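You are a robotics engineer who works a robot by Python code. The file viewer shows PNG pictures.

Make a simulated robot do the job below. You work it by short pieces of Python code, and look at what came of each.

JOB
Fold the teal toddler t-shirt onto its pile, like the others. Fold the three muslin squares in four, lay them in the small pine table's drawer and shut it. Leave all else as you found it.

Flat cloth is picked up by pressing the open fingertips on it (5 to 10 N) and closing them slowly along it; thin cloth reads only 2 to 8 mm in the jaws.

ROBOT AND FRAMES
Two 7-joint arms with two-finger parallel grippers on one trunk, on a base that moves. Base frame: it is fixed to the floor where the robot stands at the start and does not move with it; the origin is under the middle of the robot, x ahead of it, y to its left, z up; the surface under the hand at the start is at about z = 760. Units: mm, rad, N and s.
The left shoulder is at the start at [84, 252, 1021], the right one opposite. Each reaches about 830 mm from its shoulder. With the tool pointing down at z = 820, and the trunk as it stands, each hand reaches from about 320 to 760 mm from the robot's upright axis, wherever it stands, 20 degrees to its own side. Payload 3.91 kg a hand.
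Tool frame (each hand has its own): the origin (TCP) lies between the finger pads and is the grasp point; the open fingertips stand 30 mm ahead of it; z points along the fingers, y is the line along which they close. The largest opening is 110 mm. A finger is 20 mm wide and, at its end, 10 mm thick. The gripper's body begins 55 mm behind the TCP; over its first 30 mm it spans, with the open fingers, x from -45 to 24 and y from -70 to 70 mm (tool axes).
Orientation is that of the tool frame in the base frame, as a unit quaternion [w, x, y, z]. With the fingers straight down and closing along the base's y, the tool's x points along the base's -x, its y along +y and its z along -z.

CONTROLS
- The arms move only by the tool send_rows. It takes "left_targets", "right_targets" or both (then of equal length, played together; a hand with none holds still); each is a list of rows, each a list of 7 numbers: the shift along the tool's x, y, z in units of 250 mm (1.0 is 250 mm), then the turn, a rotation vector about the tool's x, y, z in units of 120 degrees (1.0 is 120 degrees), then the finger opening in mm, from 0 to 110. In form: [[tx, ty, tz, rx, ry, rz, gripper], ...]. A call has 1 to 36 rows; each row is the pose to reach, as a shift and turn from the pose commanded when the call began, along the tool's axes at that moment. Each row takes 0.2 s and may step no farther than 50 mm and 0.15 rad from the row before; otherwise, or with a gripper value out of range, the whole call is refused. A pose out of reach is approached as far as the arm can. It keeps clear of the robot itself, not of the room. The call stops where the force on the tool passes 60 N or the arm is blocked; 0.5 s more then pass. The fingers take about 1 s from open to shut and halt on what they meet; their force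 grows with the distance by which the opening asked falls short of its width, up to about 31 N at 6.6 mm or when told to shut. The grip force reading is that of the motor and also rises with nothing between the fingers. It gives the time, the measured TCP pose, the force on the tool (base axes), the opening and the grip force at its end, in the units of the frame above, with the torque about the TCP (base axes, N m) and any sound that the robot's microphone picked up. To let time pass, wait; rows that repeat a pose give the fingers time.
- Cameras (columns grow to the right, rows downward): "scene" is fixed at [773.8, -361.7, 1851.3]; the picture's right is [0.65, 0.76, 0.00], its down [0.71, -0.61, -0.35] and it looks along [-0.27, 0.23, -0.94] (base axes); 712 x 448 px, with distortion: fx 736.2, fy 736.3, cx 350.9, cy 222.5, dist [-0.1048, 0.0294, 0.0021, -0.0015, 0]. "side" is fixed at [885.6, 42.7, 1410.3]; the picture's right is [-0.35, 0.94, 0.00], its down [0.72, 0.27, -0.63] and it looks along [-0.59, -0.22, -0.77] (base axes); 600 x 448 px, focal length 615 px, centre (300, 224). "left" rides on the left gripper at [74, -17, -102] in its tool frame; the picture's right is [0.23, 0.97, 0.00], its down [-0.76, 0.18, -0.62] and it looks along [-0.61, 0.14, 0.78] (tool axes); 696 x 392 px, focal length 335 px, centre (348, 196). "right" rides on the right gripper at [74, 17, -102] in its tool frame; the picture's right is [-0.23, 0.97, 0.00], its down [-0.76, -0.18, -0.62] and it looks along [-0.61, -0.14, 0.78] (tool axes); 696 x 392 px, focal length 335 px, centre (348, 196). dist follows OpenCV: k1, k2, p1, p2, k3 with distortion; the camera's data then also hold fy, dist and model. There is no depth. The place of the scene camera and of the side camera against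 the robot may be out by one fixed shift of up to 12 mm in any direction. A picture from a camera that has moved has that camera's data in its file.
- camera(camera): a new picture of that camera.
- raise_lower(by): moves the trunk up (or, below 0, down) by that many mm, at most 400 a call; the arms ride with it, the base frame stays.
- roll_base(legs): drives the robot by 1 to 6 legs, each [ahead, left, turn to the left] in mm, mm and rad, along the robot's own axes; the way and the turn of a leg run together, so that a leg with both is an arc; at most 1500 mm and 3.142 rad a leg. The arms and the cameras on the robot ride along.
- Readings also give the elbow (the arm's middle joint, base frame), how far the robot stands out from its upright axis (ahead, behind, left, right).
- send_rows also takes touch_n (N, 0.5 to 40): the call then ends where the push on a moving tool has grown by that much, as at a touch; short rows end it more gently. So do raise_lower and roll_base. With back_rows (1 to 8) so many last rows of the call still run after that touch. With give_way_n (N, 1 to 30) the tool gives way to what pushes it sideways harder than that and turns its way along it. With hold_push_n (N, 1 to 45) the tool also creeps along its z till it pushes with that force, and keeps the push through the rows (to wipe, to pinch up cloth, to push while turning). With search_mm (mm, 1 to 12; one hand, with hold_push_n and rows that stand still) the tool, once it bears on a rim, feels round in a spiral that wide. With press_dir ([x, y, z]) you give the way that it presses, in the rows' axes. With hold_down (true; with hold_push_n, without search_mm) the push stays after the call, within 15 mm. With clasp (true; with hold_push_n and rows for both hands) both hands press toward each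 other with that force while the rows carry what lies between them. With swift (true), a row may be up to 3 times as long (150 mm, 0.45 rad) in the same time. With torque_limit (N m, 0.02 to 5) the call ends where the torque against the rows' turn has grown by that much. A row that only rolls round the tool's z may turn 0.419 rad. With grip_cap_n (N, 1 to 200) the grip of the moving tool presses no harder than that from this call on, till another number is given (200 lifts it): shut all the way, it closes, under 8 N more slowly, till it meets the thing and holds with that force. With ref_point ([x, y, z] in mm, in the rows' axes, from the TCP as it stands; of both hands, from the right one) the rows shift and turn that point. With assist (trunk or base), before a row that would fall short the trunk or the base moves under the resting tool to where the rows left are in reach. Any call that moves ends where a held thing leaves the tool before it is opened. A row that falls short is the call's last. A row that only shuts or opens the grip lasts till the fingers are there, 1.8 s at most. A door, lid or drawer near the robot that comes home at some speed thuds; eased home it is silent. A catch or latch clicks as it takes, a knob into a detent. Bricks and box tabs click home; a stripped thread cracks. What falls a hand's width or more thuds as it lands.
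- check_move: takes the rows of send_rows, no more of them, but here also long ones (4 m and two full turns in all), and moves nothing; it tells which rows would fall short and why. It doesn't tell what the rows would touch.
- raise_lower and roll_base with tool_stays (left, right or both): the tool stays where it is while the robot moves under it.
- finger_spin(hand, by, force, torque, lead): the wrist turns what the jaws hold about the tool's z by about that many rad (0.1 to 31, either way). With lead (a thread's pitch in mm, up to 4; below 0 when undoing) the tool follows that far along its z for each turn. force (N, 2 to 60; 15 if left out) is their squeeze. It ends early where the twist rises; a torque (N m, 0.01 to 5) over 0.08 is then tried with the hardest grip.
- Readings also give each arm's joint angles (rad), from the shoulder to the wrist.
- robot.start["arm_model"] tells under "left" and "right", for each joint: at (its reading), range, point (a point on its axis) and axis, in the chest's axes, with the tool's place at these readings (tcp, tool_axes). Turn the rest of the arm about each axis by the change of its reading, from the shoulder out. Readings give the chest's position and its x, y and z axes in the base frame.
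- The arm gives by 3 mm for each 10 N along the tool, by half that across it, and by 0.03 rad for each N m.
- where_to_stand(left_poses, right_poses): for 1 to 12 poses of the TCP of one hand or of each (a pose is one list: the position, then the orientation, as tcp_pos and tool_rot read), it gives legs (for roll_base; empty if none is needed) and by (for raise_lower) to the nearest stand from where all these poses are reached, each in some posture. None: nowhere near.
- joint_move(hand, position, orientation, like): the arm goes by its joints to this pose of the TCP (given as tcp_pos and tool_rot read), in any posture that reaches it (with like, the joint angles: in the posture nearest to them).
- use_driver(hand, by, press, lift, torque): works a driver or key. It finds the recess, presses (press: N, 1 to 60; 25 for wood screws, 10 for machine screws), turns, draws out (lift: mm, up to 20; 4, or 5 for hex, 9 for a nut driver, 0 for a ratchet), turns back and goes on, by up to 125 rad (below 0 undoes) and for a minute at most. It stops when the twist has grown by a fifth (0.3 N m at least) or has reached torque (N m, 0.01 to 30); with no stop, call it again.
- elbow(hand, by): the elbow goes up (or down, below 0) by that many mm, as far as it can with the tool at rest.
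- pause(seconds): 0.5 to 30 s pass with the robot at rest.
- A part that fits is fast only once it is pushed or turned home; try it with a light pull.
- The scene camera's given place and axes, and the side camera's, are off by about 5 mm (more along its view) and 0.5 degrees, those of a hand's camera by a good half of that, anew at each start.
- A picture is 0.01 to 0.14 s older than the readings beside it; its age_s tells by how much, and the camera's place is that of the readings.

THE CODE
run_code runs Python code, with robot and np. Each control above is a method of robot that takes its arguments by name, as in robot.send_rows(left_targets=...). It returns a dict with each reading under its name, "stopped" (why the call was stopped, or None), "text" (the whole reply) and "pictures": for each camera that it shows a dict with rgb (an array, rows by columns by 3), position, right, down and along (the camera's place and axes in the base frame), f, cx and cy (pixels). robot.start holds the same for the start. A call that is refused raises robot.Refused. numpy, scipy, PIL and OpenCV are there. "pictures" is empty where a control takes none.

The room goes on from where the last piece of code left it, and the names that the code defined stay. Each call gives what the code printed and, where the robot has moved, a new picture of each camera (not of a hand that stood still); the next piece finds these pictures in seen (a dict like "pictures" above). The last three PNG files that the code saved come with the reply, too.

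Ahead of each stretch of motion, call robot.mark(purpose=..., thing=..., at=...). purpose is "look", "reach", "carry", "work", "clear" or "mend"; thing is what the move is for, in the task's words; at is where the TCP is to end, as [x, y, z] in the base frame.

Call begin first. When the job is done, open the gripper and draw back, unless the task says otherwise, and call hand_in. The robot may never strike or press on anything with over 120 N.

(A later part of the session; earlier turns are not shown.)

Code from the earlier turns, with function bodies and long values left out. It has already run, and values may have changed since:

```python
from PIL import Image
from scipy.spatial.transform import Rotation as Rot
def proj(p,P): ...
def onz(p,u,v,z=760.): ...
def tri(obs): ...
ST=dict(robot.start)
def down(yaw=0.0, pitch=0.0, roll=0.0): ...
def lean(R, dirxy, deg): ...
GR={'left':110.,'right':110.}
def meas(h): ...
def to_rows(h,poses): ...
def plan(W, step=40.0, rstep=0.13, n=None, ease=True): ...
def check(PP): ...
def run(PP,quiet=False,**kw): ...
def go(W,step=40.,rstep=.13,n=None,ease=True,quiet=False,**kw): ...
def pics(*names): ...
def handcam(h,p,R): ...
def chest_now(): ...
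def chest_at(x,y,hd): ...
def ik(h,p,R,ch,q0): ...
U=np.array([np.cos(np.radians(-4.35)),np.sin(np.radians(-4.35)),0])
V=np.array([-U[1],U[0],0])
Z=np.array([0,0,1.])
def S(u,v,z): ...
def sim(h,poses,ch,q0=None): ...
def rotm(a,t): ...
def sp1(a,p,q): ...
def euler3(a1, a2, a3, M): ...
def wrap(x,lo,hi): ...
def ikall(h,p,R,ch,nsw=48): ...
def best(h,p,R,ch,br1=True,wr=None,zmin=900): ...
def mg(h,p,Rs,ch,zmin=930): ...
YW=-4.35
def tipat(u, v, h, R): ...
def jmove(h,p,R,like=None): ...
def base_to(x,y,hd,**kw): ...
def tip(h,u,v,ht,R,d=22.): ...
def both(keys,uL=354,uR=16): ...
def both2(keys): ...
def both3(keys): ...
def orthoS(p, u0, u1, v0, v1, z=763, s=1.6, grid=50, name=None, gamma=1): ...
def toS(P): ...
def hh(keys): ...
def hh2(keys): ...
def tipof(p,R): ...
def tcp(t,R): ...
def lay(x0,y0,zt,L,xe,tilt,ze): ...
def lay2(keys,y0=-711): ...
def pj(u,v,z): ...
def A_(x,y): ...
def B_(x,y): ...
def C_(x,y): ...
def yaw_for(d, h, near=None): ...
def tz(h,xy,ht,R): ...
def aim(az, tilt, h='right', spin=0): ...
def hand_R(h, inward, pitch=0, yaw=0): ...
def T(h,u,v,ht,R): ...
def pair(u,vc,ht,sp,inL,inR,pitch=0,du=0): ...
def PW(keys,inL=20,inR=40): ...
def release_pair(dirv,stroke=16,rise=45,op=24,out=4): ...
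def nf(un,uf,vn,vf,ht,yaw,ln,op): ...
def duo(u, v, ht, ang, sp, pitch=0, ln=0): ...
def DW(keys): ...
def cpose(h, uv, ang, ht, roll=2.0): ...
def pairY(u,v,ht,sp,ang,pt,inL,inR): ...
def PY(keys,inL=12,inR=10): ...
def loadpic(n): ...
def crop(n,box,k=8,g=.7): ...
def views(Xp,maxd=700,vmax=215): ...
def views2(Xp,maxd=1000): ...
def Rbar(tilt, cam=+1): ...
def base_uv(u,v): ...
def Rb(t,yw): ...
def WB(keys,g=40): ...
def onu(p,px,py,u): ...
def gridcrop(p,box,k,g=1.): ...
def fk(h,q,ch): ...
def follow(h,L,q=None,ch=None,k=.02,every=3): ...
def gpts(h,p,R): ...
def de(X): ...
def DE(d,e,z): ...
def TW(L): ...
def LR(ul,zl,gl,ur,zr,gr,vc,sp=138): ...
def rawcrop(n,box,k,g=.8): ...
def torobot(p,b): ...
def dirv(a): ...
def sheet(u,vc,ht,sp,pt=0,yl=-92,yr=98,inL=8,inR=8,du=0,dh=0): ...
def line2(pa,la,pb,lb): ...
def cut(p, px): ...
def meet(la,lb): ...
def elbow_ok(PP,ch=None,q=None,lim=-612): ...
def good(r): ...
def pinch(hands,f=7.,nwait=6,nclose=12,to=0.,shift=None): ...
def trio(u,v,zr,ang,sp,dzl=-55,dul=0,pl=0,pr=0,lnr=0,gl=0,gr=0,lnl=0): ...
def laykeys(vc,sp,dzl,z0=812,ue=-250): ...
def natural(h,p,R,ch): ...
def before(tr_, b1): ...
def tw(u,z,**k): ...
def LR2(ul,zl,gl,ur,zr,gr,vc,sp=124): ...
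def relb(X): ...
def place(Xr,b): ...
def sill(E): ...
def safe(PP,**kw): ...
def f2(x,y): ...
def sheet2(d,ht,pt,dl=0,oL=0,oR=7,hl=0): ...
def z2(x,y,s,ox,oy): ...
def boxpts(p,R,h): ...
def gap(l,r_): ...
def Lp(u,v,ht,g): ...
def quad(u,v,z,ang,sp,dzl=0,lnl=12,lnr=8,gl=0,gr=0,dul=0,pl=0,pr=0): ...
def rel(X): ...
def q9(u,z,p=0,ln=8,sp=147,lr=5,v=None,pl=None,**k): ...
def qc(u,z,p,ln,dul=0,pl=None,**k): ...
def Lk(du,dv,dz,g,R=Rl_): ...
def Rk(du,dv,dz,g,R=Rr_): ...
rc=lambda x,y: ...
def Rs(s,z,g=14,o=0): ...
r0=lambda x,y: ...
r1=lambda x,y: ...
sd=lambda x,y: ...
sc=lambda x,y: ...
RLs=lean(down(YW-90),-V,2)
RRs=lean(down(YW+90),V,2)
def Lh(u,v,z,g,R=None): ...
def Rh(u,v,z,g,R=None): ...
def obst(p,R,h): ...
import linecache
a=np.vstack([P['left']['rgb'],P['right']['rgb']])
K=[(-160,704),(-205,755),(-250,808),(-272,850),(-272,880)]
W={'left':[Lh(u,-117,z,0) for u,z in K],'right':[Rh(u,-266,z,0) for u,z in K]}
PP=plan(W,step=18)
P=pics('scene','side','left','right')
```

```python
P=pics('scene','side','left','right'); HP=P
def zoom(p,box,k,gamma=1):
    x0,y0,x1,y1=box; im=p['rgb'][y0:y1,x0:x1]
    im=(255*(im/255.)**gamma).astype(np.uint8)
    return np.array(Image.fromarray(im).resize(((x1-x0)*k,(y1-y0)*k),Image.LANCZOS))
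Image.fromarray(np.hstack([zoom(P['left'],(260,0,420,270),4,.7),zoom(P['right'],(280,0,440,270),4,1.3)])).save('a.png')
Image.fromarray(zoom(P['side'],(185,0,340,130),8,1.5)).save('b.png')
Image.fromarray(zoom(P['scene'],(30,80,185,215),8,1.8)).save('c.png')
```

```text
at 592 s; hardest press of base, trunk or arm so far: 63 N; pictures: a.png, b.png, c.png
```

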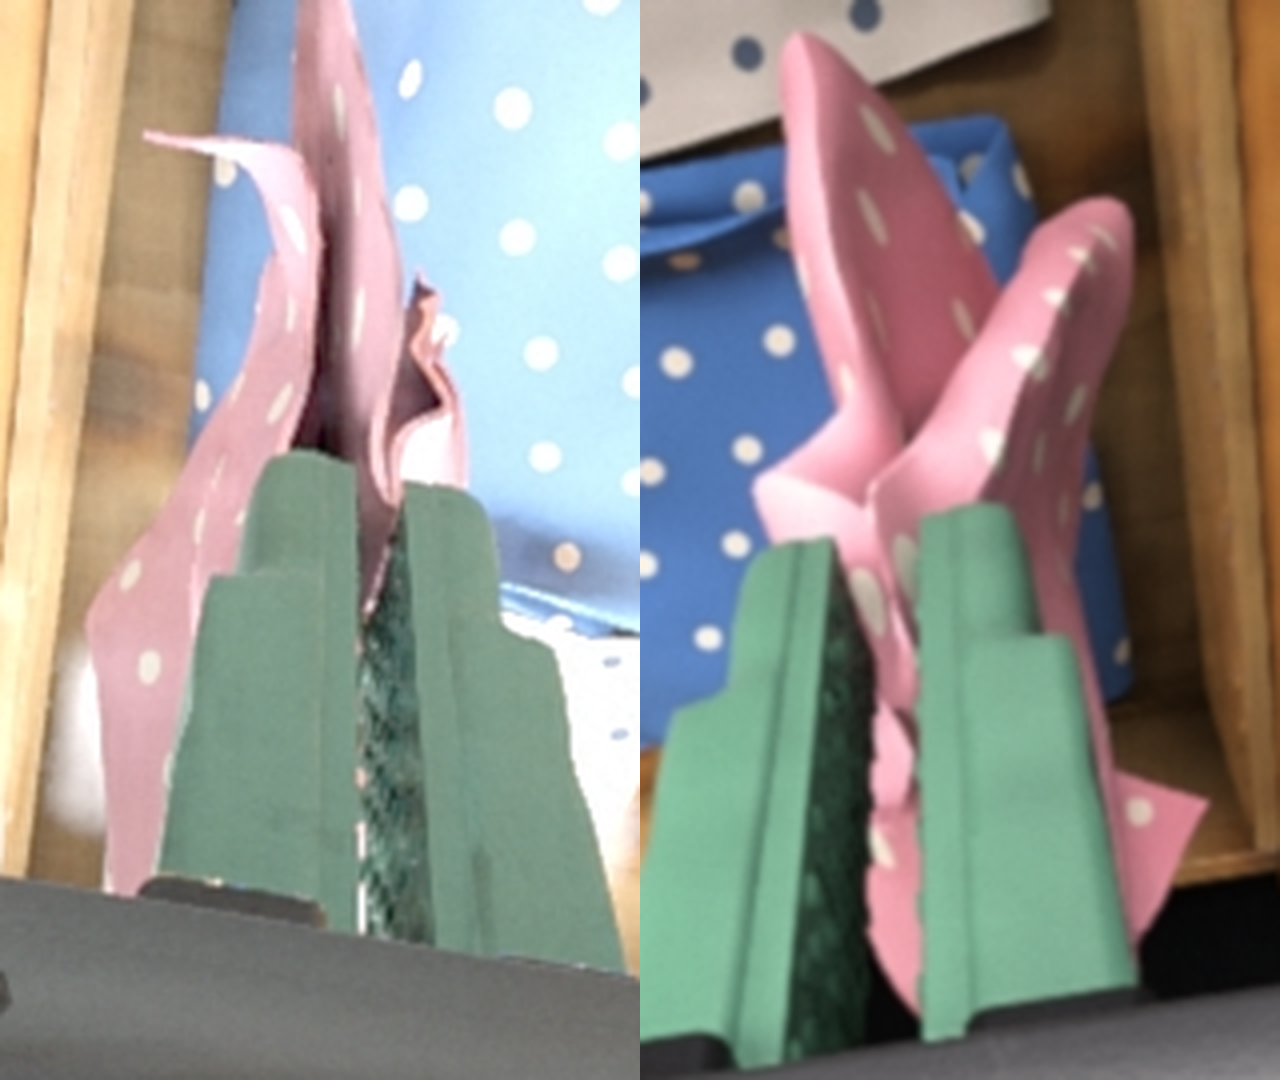

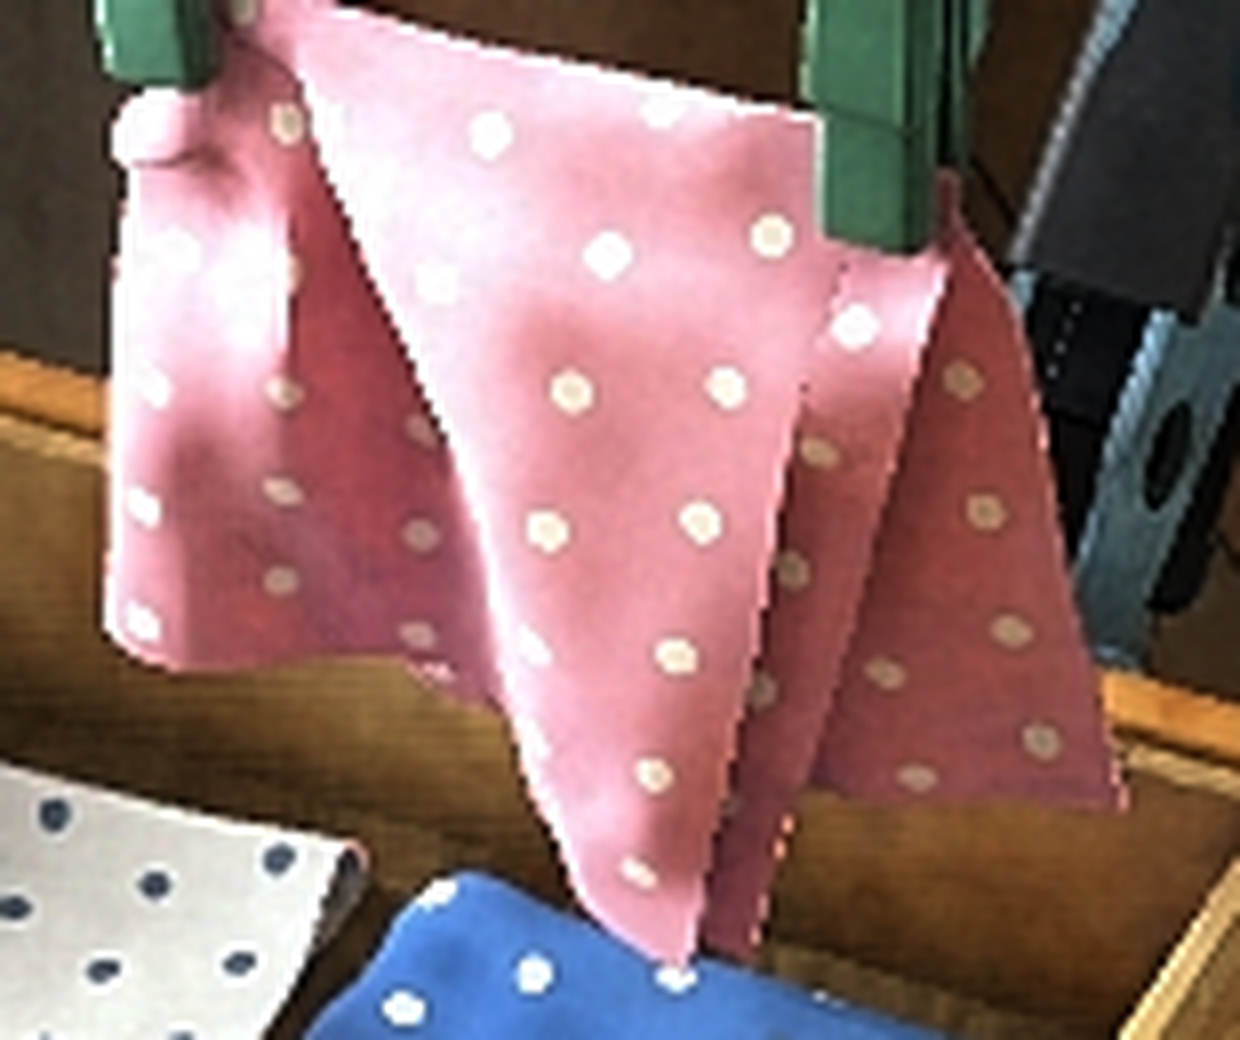

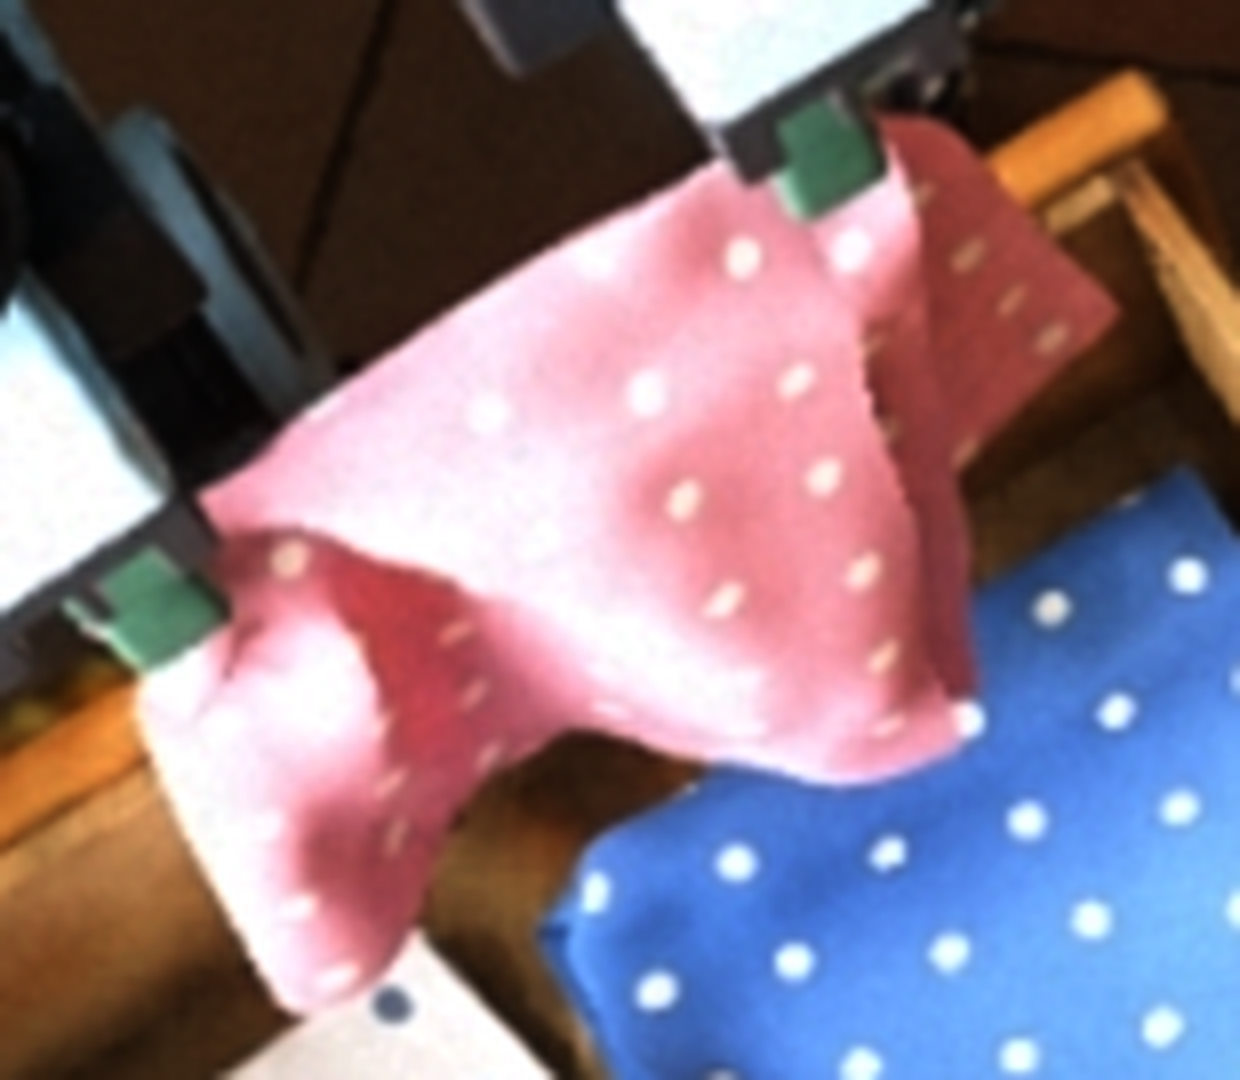

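```python
sc,sd,lc,rc=HP['scene'],HP['side'],HP['left'],HP['right']
def zs(x,y): return z2(x,y,8,185,0)
def zc(x,y): return z2(x,y,8,30,80)
def zl(x,y): return z2(x,y,4,260,0)
def zr(x,y): return z2(x-640,y,4,280,0)
for nm,obs in [('far L outer',[(sd,*zs(685,965)),(sc,*zc(965,722))]),
 ('far L outer+lc',[(sd,*zs(685,965)),(sc,*zc(965,722)),(lc,*zl(420,272))]),
 ('far L inner',[(sd,*zs(755,945)),(lc,*zl(420,272))]),
 ('far R',[(sd,*zs(140,662)),(sc,*zc(305,1015))]),
 ('far R+rc',[(sd,*zs(140,662)),(sc,*zc(305,1015)),(rc,*zr(800,32))]),
 ('near L inner',[(sd,*zs(1125,805)),(sc,*zc(1118,310))]),
 ('near L inner+rc',[(sd,*zs(1125,805)),(sc,*zc(1118,310)),(rc,*zr(1208,800))]),
 ('ltip far',[(sd,*zs(870,245)),(sc,*zc(845,200))]),
 ('rtip far',[(sd,*zs(150,85)),(sc,*zc(185,645))]),
 ]:
    X,e=tri(obs); print(nm,toS(X).round(),e)
for h in('left','right'): print(toS(tipof(*meas(h))).round(1))
# near right corner along the right camera's ray
for z in(680,700,720,740): print(z,toS(onz(rc,*zr(1110,200),z)).round(), toS(onz(lc,*zl(145,133),z)).round())
```

```text
far L outer [-250. -158.  715.] [array([ 0.2, -0.1]), array([0. , 0.2])]
far L outer+lc [-253. -153.  709.] [array([3.5, 2.4]), array([ 2.6, -0.9]), array([-3.6, 12.7])]
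far L inner [-253. -140.  723.] [array([1.7, 0.8]), array([-0.3,  3.9])]
far R [-269. -303.  732.] [array([-1.2,  0.9]), array([ 0. , -1.5])]
far R+rc [-261. -299.  742.] [array([-2.1, -0.3]), array([ 2.5, -1.5]), array([ 1.4, -2.9])]
near L inner [-300.  -81.  745.] [array([-1. ,  0.8]), array([ 0.1, -1.3])]
near L inner+rc [-314.  -84.  729.] [array([0.3, 2.9]), array([-3.3, -1.5]), array([-1.5,  2.1])]
ltip far [-267. -124.  886.] [array([-1.6,  1.2]), array([ 0.2, -1.9])]
rtip far [-258. -271.  887.] [array([-0.7,  0.5]), array([ 0. , -0.9])]
[-272.5 -116.8  884.1]
[-270.9 -265.9  878.8]
680 [-314. -236.  680.] [-319. -135.  680.]
700 [-313. -242.  700.] [-318. -129.  700.]
720 [-311. -249.  720.] [-316. -124.  720.]
740 [-309. -256.  740.] [-314. -118.  740.]
at 592 s; hardest press of base, trunk or arm so far: 63 N; pictures: none, as the robot has not moved
```

```python
for z in(680,695,710,725,740,755):
    X=onz(rc,*zr(1115,200),z)
    a=proj(lc,X)[0]; b=proj(sd,X)[0]; c=proj(sc,X)[0]
    print(z,toS(X).round(),'lc zoom',((a-[260,0])*4).round(),'side zoom',((b-[185,0])*8).round(),'scene zoom',((c-[30,80])*8).round())
pairs={'A1':((772,235),(742,258)),'A2':((727,386),(795,380)),'A3':((700,522),(823,475)),'A4':((677,655),(862,572)),'A5':((653,773),(882,657)),'A6':((638,872),(888,727)),
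'B0':((662,110),(595,260)),'B1':((607,253),(645,392)),'B2':((572,392),(683,498)),'B3':((547,530),(723,600)),'C1':((490,133),(487,412)),'I1':((855,325),(850,248)),'R1':((287,122),(290,560))}
for k,(a,b) in pairs.items():
    X,e=tri([(sd,*zs(*a)),(sc,*zc(*b))]); print(k,toS(X).round(),e)
```

```text
680 [-316. -235.  680.] lc zoom [108. 511.] side zoom [514. 811.] scene zoom [553. 761.]
695 [-314. -241.  695.] lc zoom [103. 555.] side zoom [487. 757.] scene zoom [514. 750.]
710 [-313. -246.  710.] lc zoom [ 98. 601.] side zoom [460. 701.] scene zoom [475. 738.]
725 [-312. -251.  725.] lc zoom [ 92. 649.] side zoom [433. 644.] scene zoom [434. 726.]
740 [-310. -256.  740.] lc zoom [ 86. 699.] side zoom [405. 586.] scene zoom [393. 715.]
755 [-309. -261.  755.] lc zoom [ 79. 752.] side zoom [376. 527.] scene zoom [350. 702.]
A1 [-272. -146.  880.] [array([-1.3,  1. ]), array([ 0.2, -1.6])]
A2 [-259. -150.  853.] [array([-1.1,  0.9]), array([ 0.1, -1.4])]
A3 [-256. -155.  823.] [array([-0.9,  0.7]), array([ 0.1, -1.1])]
A4 [-250. -159.  794.] [array([-1. ,  0.7]), array([ 0.1, -1.2])]
A5 [-249. -165.  764.] [array([-0.9,  0.7]), array([ 0.1, -1.1])]
A6 [-251. -171.  733.] [array([-0.9,  0.7]), array([ 0.1, -1.2])]
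B0 [-276. -170.  898.] [array([-1. ,  0.7]), array([ 0.1, -1.2])]
B1 [-261. -175.  875.] [array([-1.1,  0.8]), array([ 0.1, -1.3])]
B2 [-254. -181.  847.] [array([-0.9,  0.7]), array([ 0.1, -1.1])]
B3 [-248. -185.  818.] [array([-0.9,  0.7]), array([ 0.1, -1.2])]
C1 [-265. -202.  891.] [array([-1.2,  0.9]), array([ 0.1, -1.5])]
I1 [-269. -128.  867.] [array([-1.2,  0.9]), array([ 0.2, -1.5])]
R1 [-266. -247.  881.] [array([-1. ,  0.7]), array([ 0.1, -1.2])]
at 592 s; hardest press of base, trunk or arm so far: 63 N; pictures: none, as the robot has not moved
```

```python
print(RLs.apply([0,0,1]).round(3),RRs.apply([0,0,1]).round(3))
def lay(u,z,tilt=8.,yw=0.,p=0.,vl=-132,sp=149,g=0):
    # u,z: left tips; rigid pair, right side raised by tilt and drawn back by yw; p pitch of the fingers to +u
    M=Rot.from_rotvec(-Z*np.radians(yw))*Rot.from_rotvec(-U*np.radians(tilt))
    tl=S(u,vl,z); tr=tl+M.apply(-V*sp)
    RL=lean(M*RLs,U,p); RR=lean(M*RRs,U,p)
    return (tcp(tl+[0,0,4],RL),RL,g),(tcp(tr,RR),RR,g)
a=lay(-250,660,0,8); print(toS(tipof(*a[0][:2])),toS(tipof(*a[1][:2])))
a=lay(-72,830,8,0); print(toS(tipof(*a[0][:2])),toS(tipof(*a[1][:2])),a[1][1].apply([0,0,1]))
RP=lambda p,yaw=0: lean(down(YW+yaw),U,p)
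for bu,bv,hd in[(-770,-160,0),(-720,-150,0),(-700,-120,-8),(-690,-100,-12),(-700,-80,-15),(-720,-60,-18)]:
    ch=chest_at(*base_uv(bu,bv),YW+hd); print(bu,bv,hd)
    for k in (lay(-72,830,8,0,12),lay(-160,738,8,0,6),lay(-250,660,0,8,0)):
        print('   L',natural('left',k[0][0],k[0][1],ch),' R',natural('right',k[1][0],k[1][1],ch))
    for (ul,vl,ur,vr,z,p) in((-87,-195,-135,-338,645,20),(-115,-145,-115,-290,720,20),(-110,-145,-110,-290,650,20)):
        R=RP(p); print('  cL',natural('left',tcp(S(ul,vl,z),R),R,ch),' R',natural('right',tcp(S(ur,vr,z),R),R,ch))
```

```text
[-0.003 -0.035 -0.999] [ 0.003  0.035 -0.999]
[-250. -132.  664.] [-270.73679204 -279.54994224  660.        ]
[ -72. -132.  834.] [ -72.         -279.54994224  850.73679204] [-0.00792837 -0.10422735 -0.9945219 ]
-770 -160 0
   L (0.53, 0.13, [-353, 105, 1041])  R (0.51, 0.21, [-355, -454, 1060])
   L (0.69, 0.28, [-362, 156, 978])  R (0.5, 0.37, [-364, -504, 1009])
   L (0.63, 0.28, [-369, 154, 940])  R (0.65, 0.55, [-397, -562, 943])
  cL (0.26, -0.14, [-378, 14, 921])  R (0.83, 0.57, [-407, -566, 921])
  cL (0.55, 0.15, [-359, 111, 961])  R (0.75, 0.46, [-377, -531, 973])
  cL (0.5, 0.1, [-369, 95, 921])  R (0.81, 0.41, [-383, -517, 925])
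-720 -150 0
   L (0.63, 0.23, [-306, 150, 1048])  R (0.4, 0.37, [-314, -494, 1044])
   L (0.7, 0.34, [-315, 184, 982])  R (0.39, 0.48, [-328, -529, 984])
   L (0.55, 0.3, [-328, 172, 917])  R (0.54, 0.64, [-373, -577, 912])
  cL (0.37, -0.04, [-322, 60, 919])  R (0.79, 0.68, [-377, -588, 922])
  cL (0.6, 0.19, [-310, 137, 964])  R (0.71, 0.56, [-341, -555, 975])
  cL (0.56, 0.16, [-319, 125, 923])  R (0.78, 0.52, [-348, -543, 926])
-700 -120 -8
   L (0.7, 0.42, [-255, 182, 1051])  R (0.44, 0.24, [-332, -478, 1049])
   L (0.7, 0.49, [-262, 203, 984])  R (0.42, 0.37, [-347, -517, 988])
   L (0.55, 0.41, [-272, 181, 918])  R (0.54, 0.55, [-396, -568, 913])
  cL (0.53, 0.13, [-267, 87, 919])  R (0.81, 0.57, [-397, -573, 922])
  cL (0.58, 0.34, [-255, 154, 967])  R (0.66, 0.46, [-367, -542, 950])
  cL (0.61, 0.31, [-274, 147, 901])  R (0.81, 0.42, [-367, -529, 927])
-690 -100 -12
   L (0.69, 0.49, [-229, 194, 1052])  R (0.46, 0.2, [-342, -468, 1051])
   L (0.69, 0.54, [-234, 209, 985])  R (0.43, 0.33, [-360, -509, 990])
   L (0.55, 0.45, [-244, 182, 919])  R (0.54, 0.52, [-412, -560, 914])
  cL (0.59, 0.19, [-240, 96, 920])  R (0.83, 0.53, [-410, -562, 922])
  cL (0.55, 0.38, [-228, 159, 968])  R (0.68, 0.41, [-380, -532, 951])
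  cL (0.58, 0.36, [-247, 154, 901])  R (0.77, 0.37, [-380, -519, 927])
-700 -80 -15
   L (0.68, 0.51, [-225, 195, 1050])  R (0.48, 0.12, [-364, -442, 1051])
   L (0.69, 0.55, [-230, 210, 984])  R (0.45, 0.28, [-384, -490, 991])
   L (0.55, 0.46, [-240, 182, 919])  R (0.55, 0.49, [-438, -545, 915])
  cL (0.6, 0.2, [-240, 96, 920])  R (0.86, 0.47, [-432, -541, 922])
  cL (0.55, 0.4, [-226, 159, 967])  R (0.71, 0.36, [-403, -513, 952])
  cL (0.65, 0.37, [-235, 152, 926])  R (0.72, 0.32, [-402, -498, 927])
-720 -60 -18
   L (0.67, 0.52, [-232, 193, 1047])  R (0.39, -0.01, [-391, -398, 1051])
   L (0.68, 0.57, [-236, 209, 982])  R (0.47, 0.19, [-413, -461, 992])
   L (0.55, 0.47, [-248, 182, 918])  R (0.56, 0.42, [-468, -522, 917])
  cL (0.6, 0.2, [-252, 93, 919])  R (0.78, 0.38, [-457, -509, 923])
  cL (0.55, 0.41, [-234, 158, 965])  R (0.67, 0.27, [-430, -482, 954])
  cL (0.66, 0.38, [-244, 150, 925])  R (0.62, 0.22, [-429, -465, 928])
at 592 s; hardest press of base, trunk or arm so far: 63 N; pictures: none, as the robot has not moved
```

```python
K=[lay(-235,872,3,0,2,vl=-121),lay(-160,858,7,0,7,vl=-128),lay(-92,845,8,0,12),lay(-72,822,8,0,12)]
PP=plan(TW(K),step=20); print(len(PP['left']))
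robot.mark(purpose='mend',thing='pink muslin square',at=[float(x) for x in K[-1][1][0]])
r=safe(PP)
P=pics('scene','side','left','right'); HP=P
Image.fromarray(np.hstack([zoom(P['left'],(240,0,440,300),3,.7),zoom(P['right'],(260,0,460,300),3,1.2)])).save('a.png')
Image.fromarray(zoom(P['scene'],(50,130,260,310),5,1.5)).save('c.png')
```

```text
12
t 595.3 stopped: None base [-365.7, -245.3, -0.08] out [740.0, 320.0, 330.0, 360.0] chest [-297.9, -251.6, 1036.7]
  left pos [329.4, -264.5, 854.7] z [ 0.19 -0.19 -0.96] y [ 0.98 -0.07  0.21] F [-0.1, -0.9, -0.1] w 3.6 g 31.0 elb [72.1, -14.0, 1032.0] q [2.19, 0.13, -1.57, 0.92, 1.56, -1.32, -0.79]
  right pos [320.3, -413.4, 869.3] z [ 0.19 -0.12 -0.97] y [-0.98  0.07 -0.2 ] F [0.6, -0.1, 0.5] w 8.1 g 20.5 elb [28.0, -563.0, 1032.1] q [2.18, 0.19, -1.49, 0.96, 1.32, -1.57, -0.81]
   left joints allow a turn about the tool's z of: [2.094, -3.84] | right joints allow a turn about the tool's z of: [3.84, -2.094] | hardest press of base, trunk or arm so far: 63 N | stops so far: 1
at 596 s; hardest press of base, trunk or arm so far: 63 N; pictures: scene, right, left, side, a.png, c.png
```

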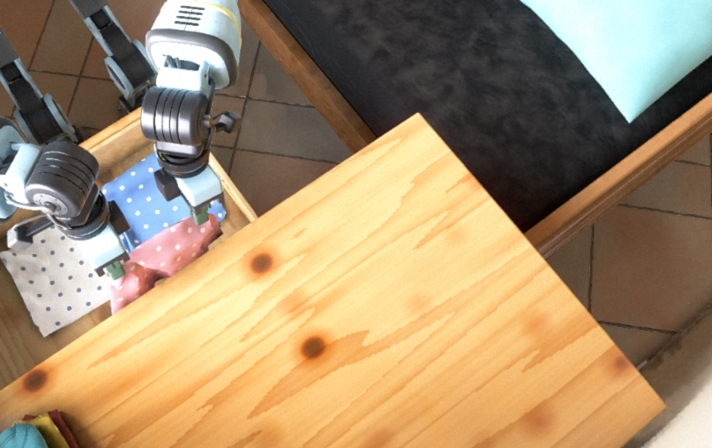

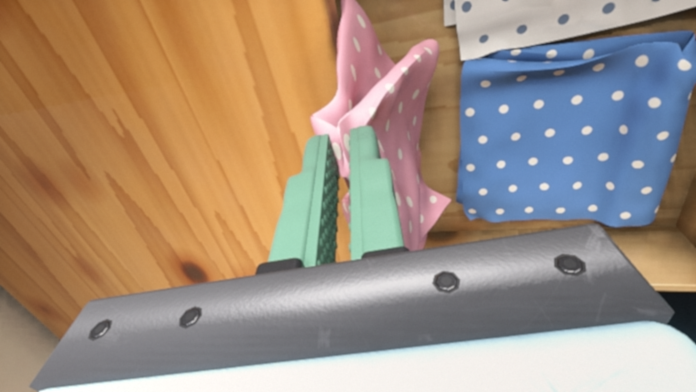

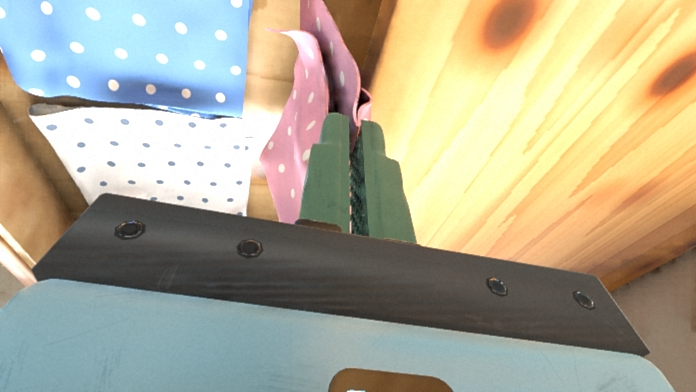

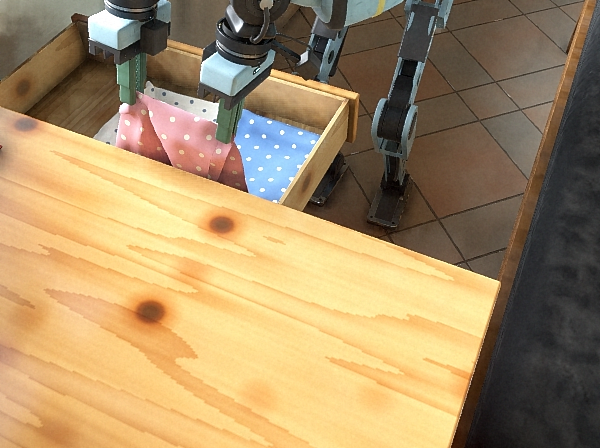

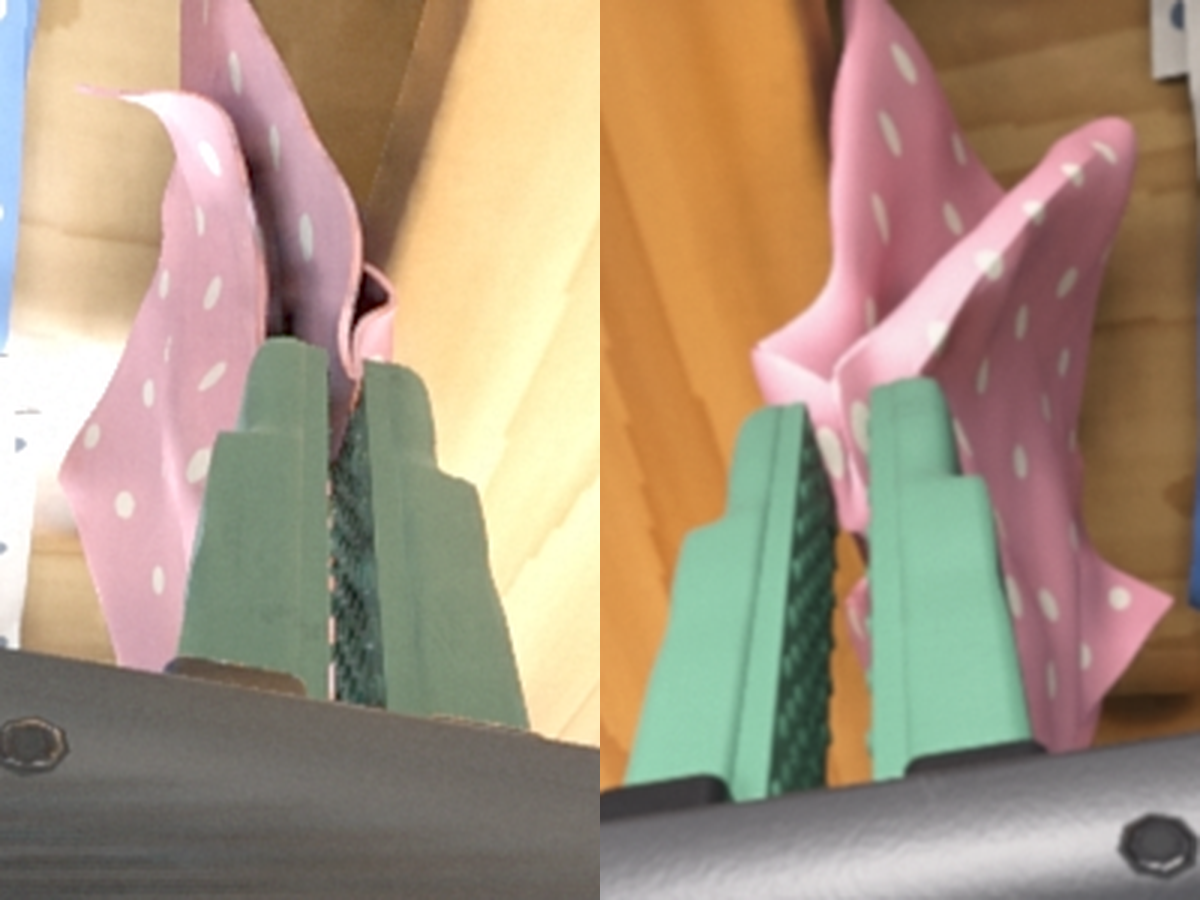

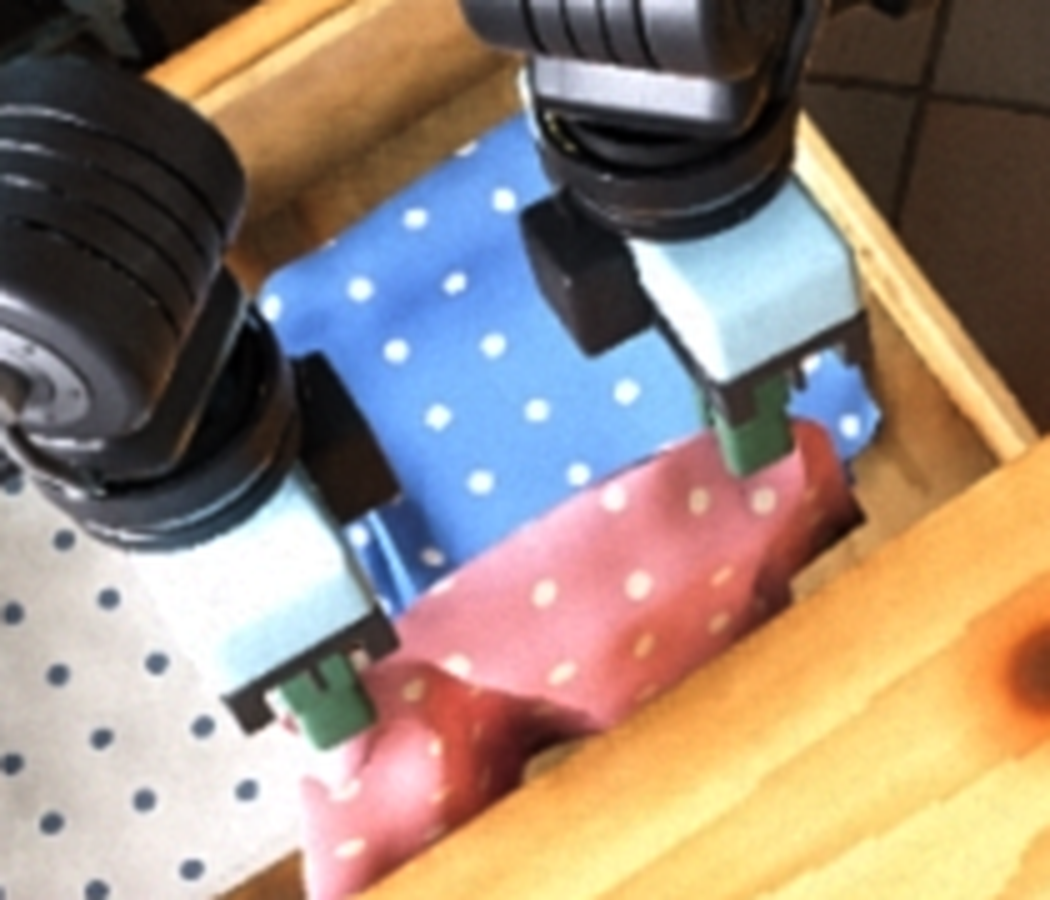

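```python
sc,sd,lc,rc=HP['scene'],HP['side'],HP['left'],HP['right']
for nm,obs in [('near L',[(lc,*z2(75,90,3,240,0)),(rc,*z2(572,598,3,260,0)),(sc,*z2(862,518,5,50,130))]),
               ('near L hands',[(lc,*z2(75,90,3,240,0)),(rc,*z2(572,598,3,260,0))]),
               ('near R',[(lc,*z2(60,475,3,240,0)),(rc,*z2(530,128,3,260,0))])]:
    X,e=tri(obs); print(nm,toS(X).round(),e)
```

```text
near L [-103. -134.  688.] [array([  6.1, -21.2]), array([-6.5,  4.5]), array([-11.4,   0.1])]
near L hands [-108. -145.  696.] [array([-2.3, -0.4]), array([-1.7,  0.2])]
near R [-106. -285.  679.] [array([-1.3, -0.1]), array([-1.7,  0.4])]
at 596 s; hardest press of base, trunk or arm so far: 63 N; pictures: none, as the robot has not moved
```

```python
K=[lay(-65,806,7,0,14,vl=-129),lay(-76,795,6,0,14,vl=-129),lay(-115,787,6,0,13,vl=-132),lay(-158,769,6,0,11,vl=-137),lay(-186,749,7,0,9,vl=-140)]
PP=plan(TW(K),step=17); print(len(PP['left']))
robot.mark(purpose='mend',thing='pink muslin square',at=[float(x) for x in K[-1][1][0]])
r=safe(PP)
P=pics('scene','side','left','right'); HP=P
Image.fromarray(np.hstack([zoom(P['left'],(260,0,560,300),2,.7),zoom(P['right'],(140,0,440,300),2,1.2)])).save('a.png')
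Image.fromarray(zoom(P['scene'],(50,130,260,310),5,1.5)).save('c.png')
```

```text
11
t 598.2 stopped: None base [-365.7, -245.2, -0.08] out [630.0, 320.0, 390.0, 440.0] chest [-298.0, -251.7, 1036.7]
  left pos [216.8, -265.5, 782.9] z [ 0.14 -0.17 -0.97] y [ 0.98 -0.07  0.16] F [-0.1, -0.9, -0.2] w 3.6 g 31.2 elb [67.9, 48.0, 1005.8] q [2.12, 0.31, -1.67, 1.49, 1.44, -1.24, -0.37]
  right pos [205.6, -413.6, 795.4] z [ 0.14 -0.09 -0.99] y [-0.99  0.08 -0.15] F [0.7, -0.2, 0.4] w 8.1 g 20.5 elb [-0.0, -646.9, 994.0] q [2.07, 0.46, -1.55, 1.58, 1.31, -1.55, -0.44]
   left joints allow a turn about the tool's z of: [2.618, -4.014] | right joints allow a turn about the tool's z of: [3.665, -2.443] | hardest press of base, trunk or arm so far: 63 N | stops so far: 1
at 598 s; hardest press of base, trunk or arm so far: 63 N; pictures: scene, right, left, side, a.png, c.png
```

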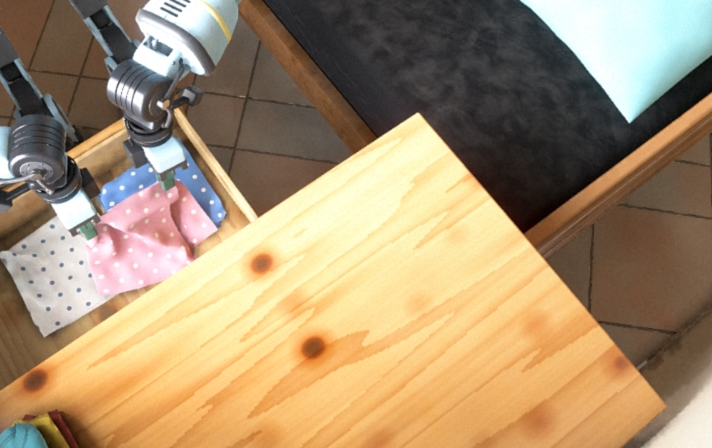

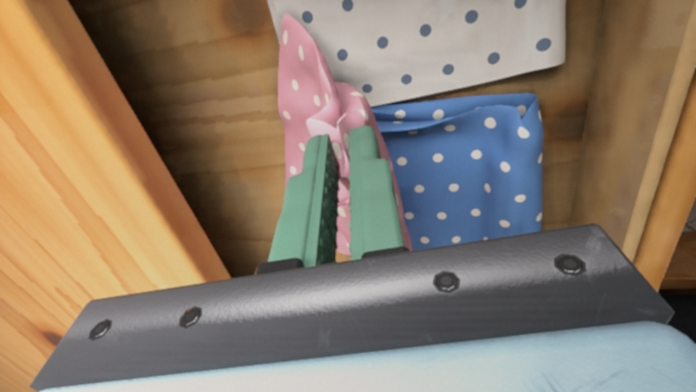

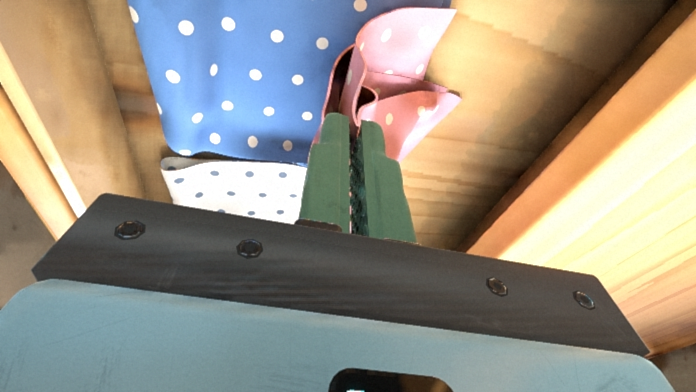

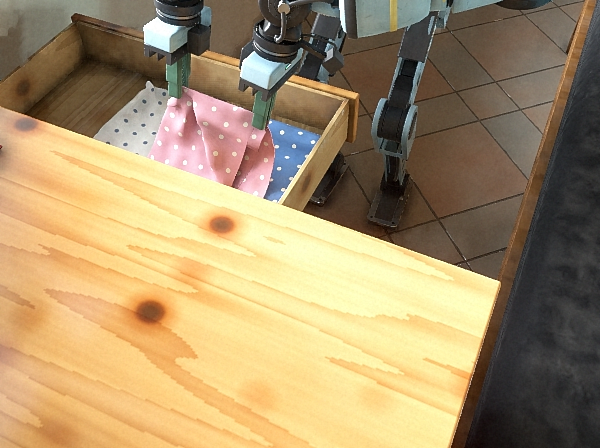

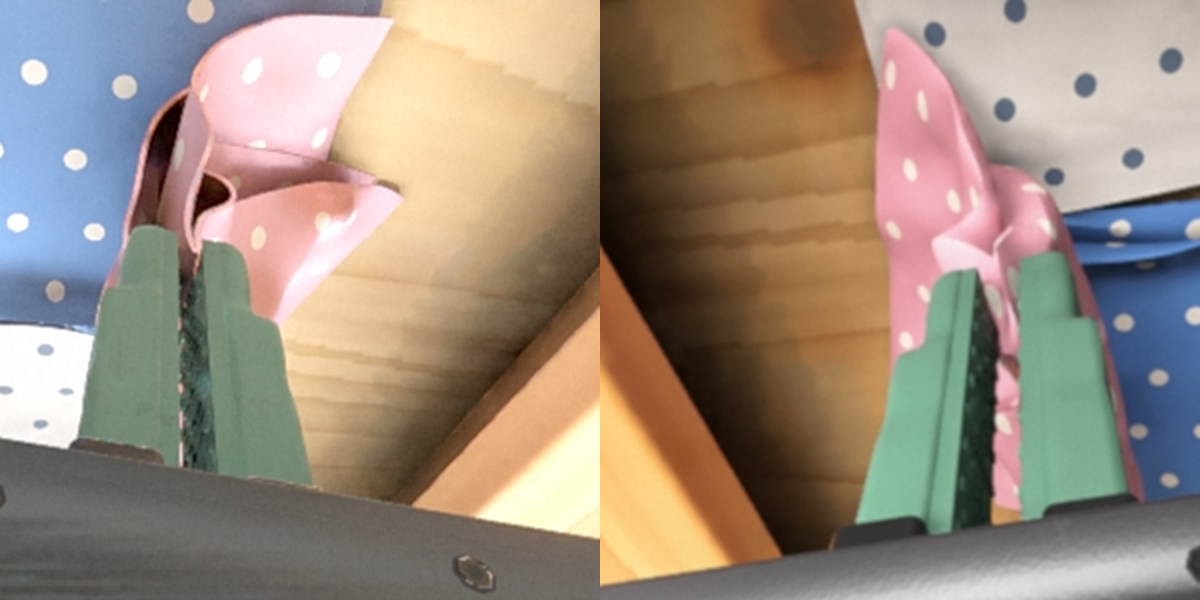

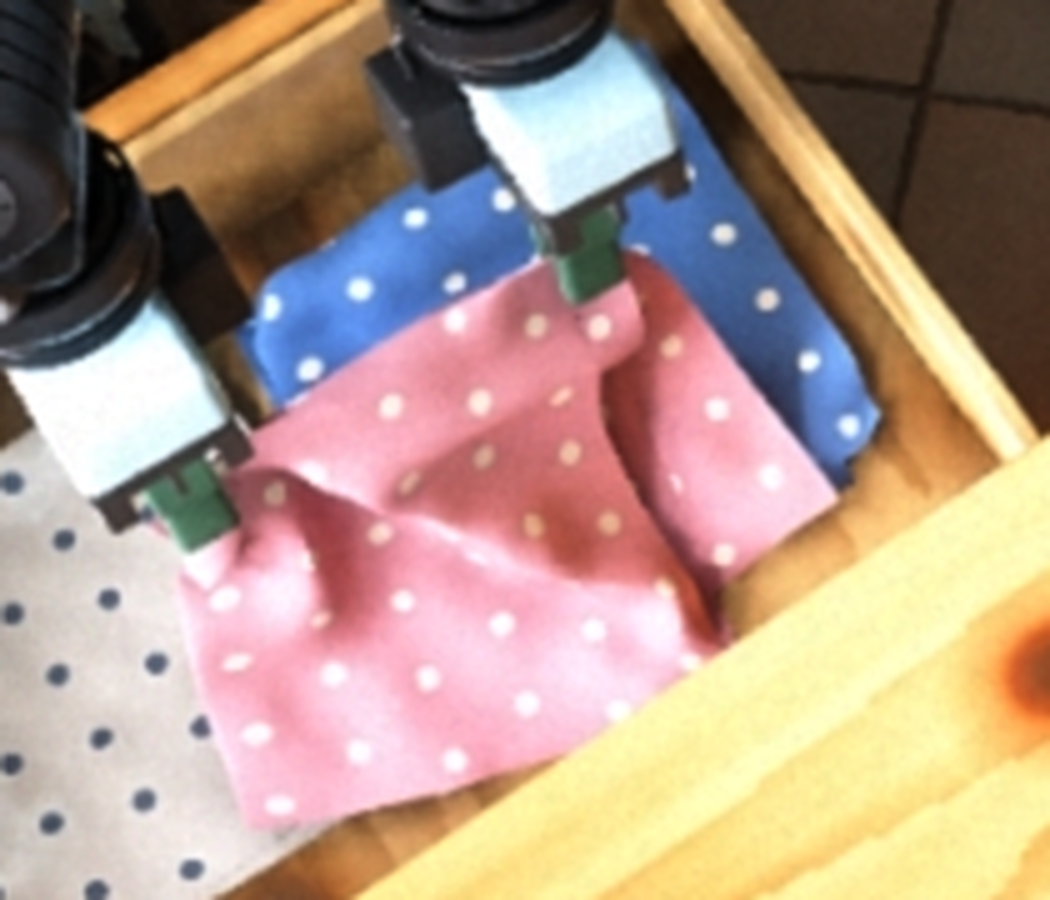

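```python
sc,sd,lc,rc=HP['scene'],HP['side'],HP['left'],HP['right']
for nm,obs in [('bot L inner',[(lc,*z2(392,18,2,260,0)),(sc,*z2(836,497,5,50,130))]),
               ('top R',[(rc,*z2(292,28,2,140,0)),(sc,*z2(250,825,5,50,130))])]:
    X,e=tri(obs); print(nm,toS(X).round(),e)
for z in (645,655,665):
    print(z,'topL outer',toS(onz(lc,*z2(403,197,2,260,0),z)).round(),'inner',toS(onz(lc,*z2(385,182,2,260,0),z)).round(),'botL',toS(onz(lc,*z2(392,18,2,260,0),z)).round(),'topR',toS(onz(rc,*z2(292,28,2,140,0),z)).round())
Image.fromarray(np.hstack([orthoS(lc,-300,-40,-380,-60,z=648,s=2,grid=20,gamma=1.),orthoS(sc,-300,-40,-380,-60,z=655,s=2,grid=20,gamma=1.4)])).save('a.png')
```

```text
bot L inner [-114. -113.  655.] [array([-7.9, 10.7]), array([ 4.1, -1. ])]
top R [-135. -341.  658.] [array([-3. , -5.7]), array([ 1.6, -1.6])]
645 topL outer [ -70. -170.  645.] inner [ -81. -165.  645.] botL [-107. -109.  645.] topR [-131. -337.  645.]
655 topL outer [ -77. -165.  655.] inner [ -87. -160.  655.] botL [-112. -106.  655.] topR [-135. -337.  655.]
665 topL outer [ -83. -159.  665.] inner [ -93. -155.  665.] botL [-117. -103.  665.] topR [-138. -338.  665.]
at 598 s; hardest press of base, trunk or arm so far: 63 N; pictures: a.png
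```

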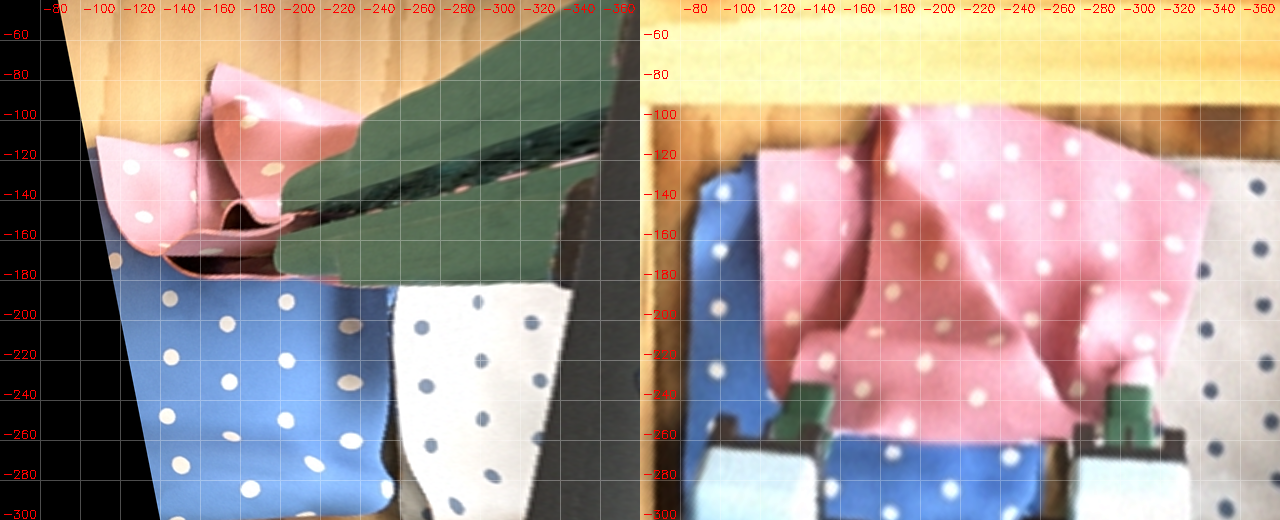

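```python
K=[lay(-215,720,7.5,0,6,vl=-141),lay(-246,686,7,1,2,vl=-141),lay(-263,665,4,4,-2,vl=-141),lay(-267,659,0,8,-4,vl=-141)]
PP=plan(TW(K),step=15); print(len(PP['left']),[obst(*PP[h][-1][:2],h) for h in PP])
(pl_,Rl_,_),(pr_,Rr_,_)=K[-1]; tl_=tipof(pl_,Rl_); tr_=tipof(pr_,Rr_); print(toS(tl_),toS(tr_))
def Lk(du,dv,dz,g,R=None): R=R or Rl_; return (tcp(tl_+du*U+dv*V+[0,0,dz],R),R,g)
def Rk(du,dv,dz,g,R=None): R=R or Rr_; return (tcp(tr_+du*U+dv*V+[0,0,dz],R),R,g)
W2={'left':[Lk(-4,0,1,12),Lk(-8,0,6,22),Lk(-9,2,26,26),Lk(0,10,62,30,lean(down(YW-80),U,0)),Lh(-225,-118,765,34,RP(8,-42)),Lh(-165,-140,760,36,RP(16,0))],
    'right':[Rk(-4,0,1,18),Rk(-8,0,6,28),Rk(-9,-2,26,32),Rk(2,-16,62,34,lean(down(YW+70),U,0)),Rh(-240,-335,765,36,RP(8,36)),Rh(-180,-340,760,38,RP(14,0))]}
robot.mark(purpose='mend',thing='pink muslin square',at=[float(x) for x in K[-1][1][0]])
r=safe(PP,quiet=True)
if good(r):
    PP2=plan(W2,step=16,rstep=.135,ease=False); print(len(PP2['left']),'gap',min(gap(a,b) for a,b in zip(PP2['left'],PP2['right'])),{h:{n:min(obst(*k[:2],h)[n] for k in PP2[h]) for n in('slab','front','wall')} for h in PP2})
    print(r['left_contact_force'],r['right_contact_force'])
P=pics('scene','side','left','right'); HP=P
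Image.fromarray(np.hstack([zoom(P['left'],(260,0,660,300),2,.9),zoom(P['right'],(40,0,440,300),2,1.)])).save('a.png')
```

```text
12 [{'slab': 138, 'front': 19, 'wall': 50}, {'slab': 157, 'front': 17, 'wall': 177}]
[-267. -141.  663.] [-287.73679204 -288.54994224  659.        ]
15 gap 48.228862371728056 {'left': {'slab': 106, 'front': 28, 'wall': 48}, 'right': {'slab': 120, 'front': 10, 'wall': 180}}
[0.0, -0.7, 0.3] [1.2, -0.7, 2.0]
at 601 s; hardest press of base, trunk or arm so far: 63 N; pictures: scene, right, left, side, a.png
```

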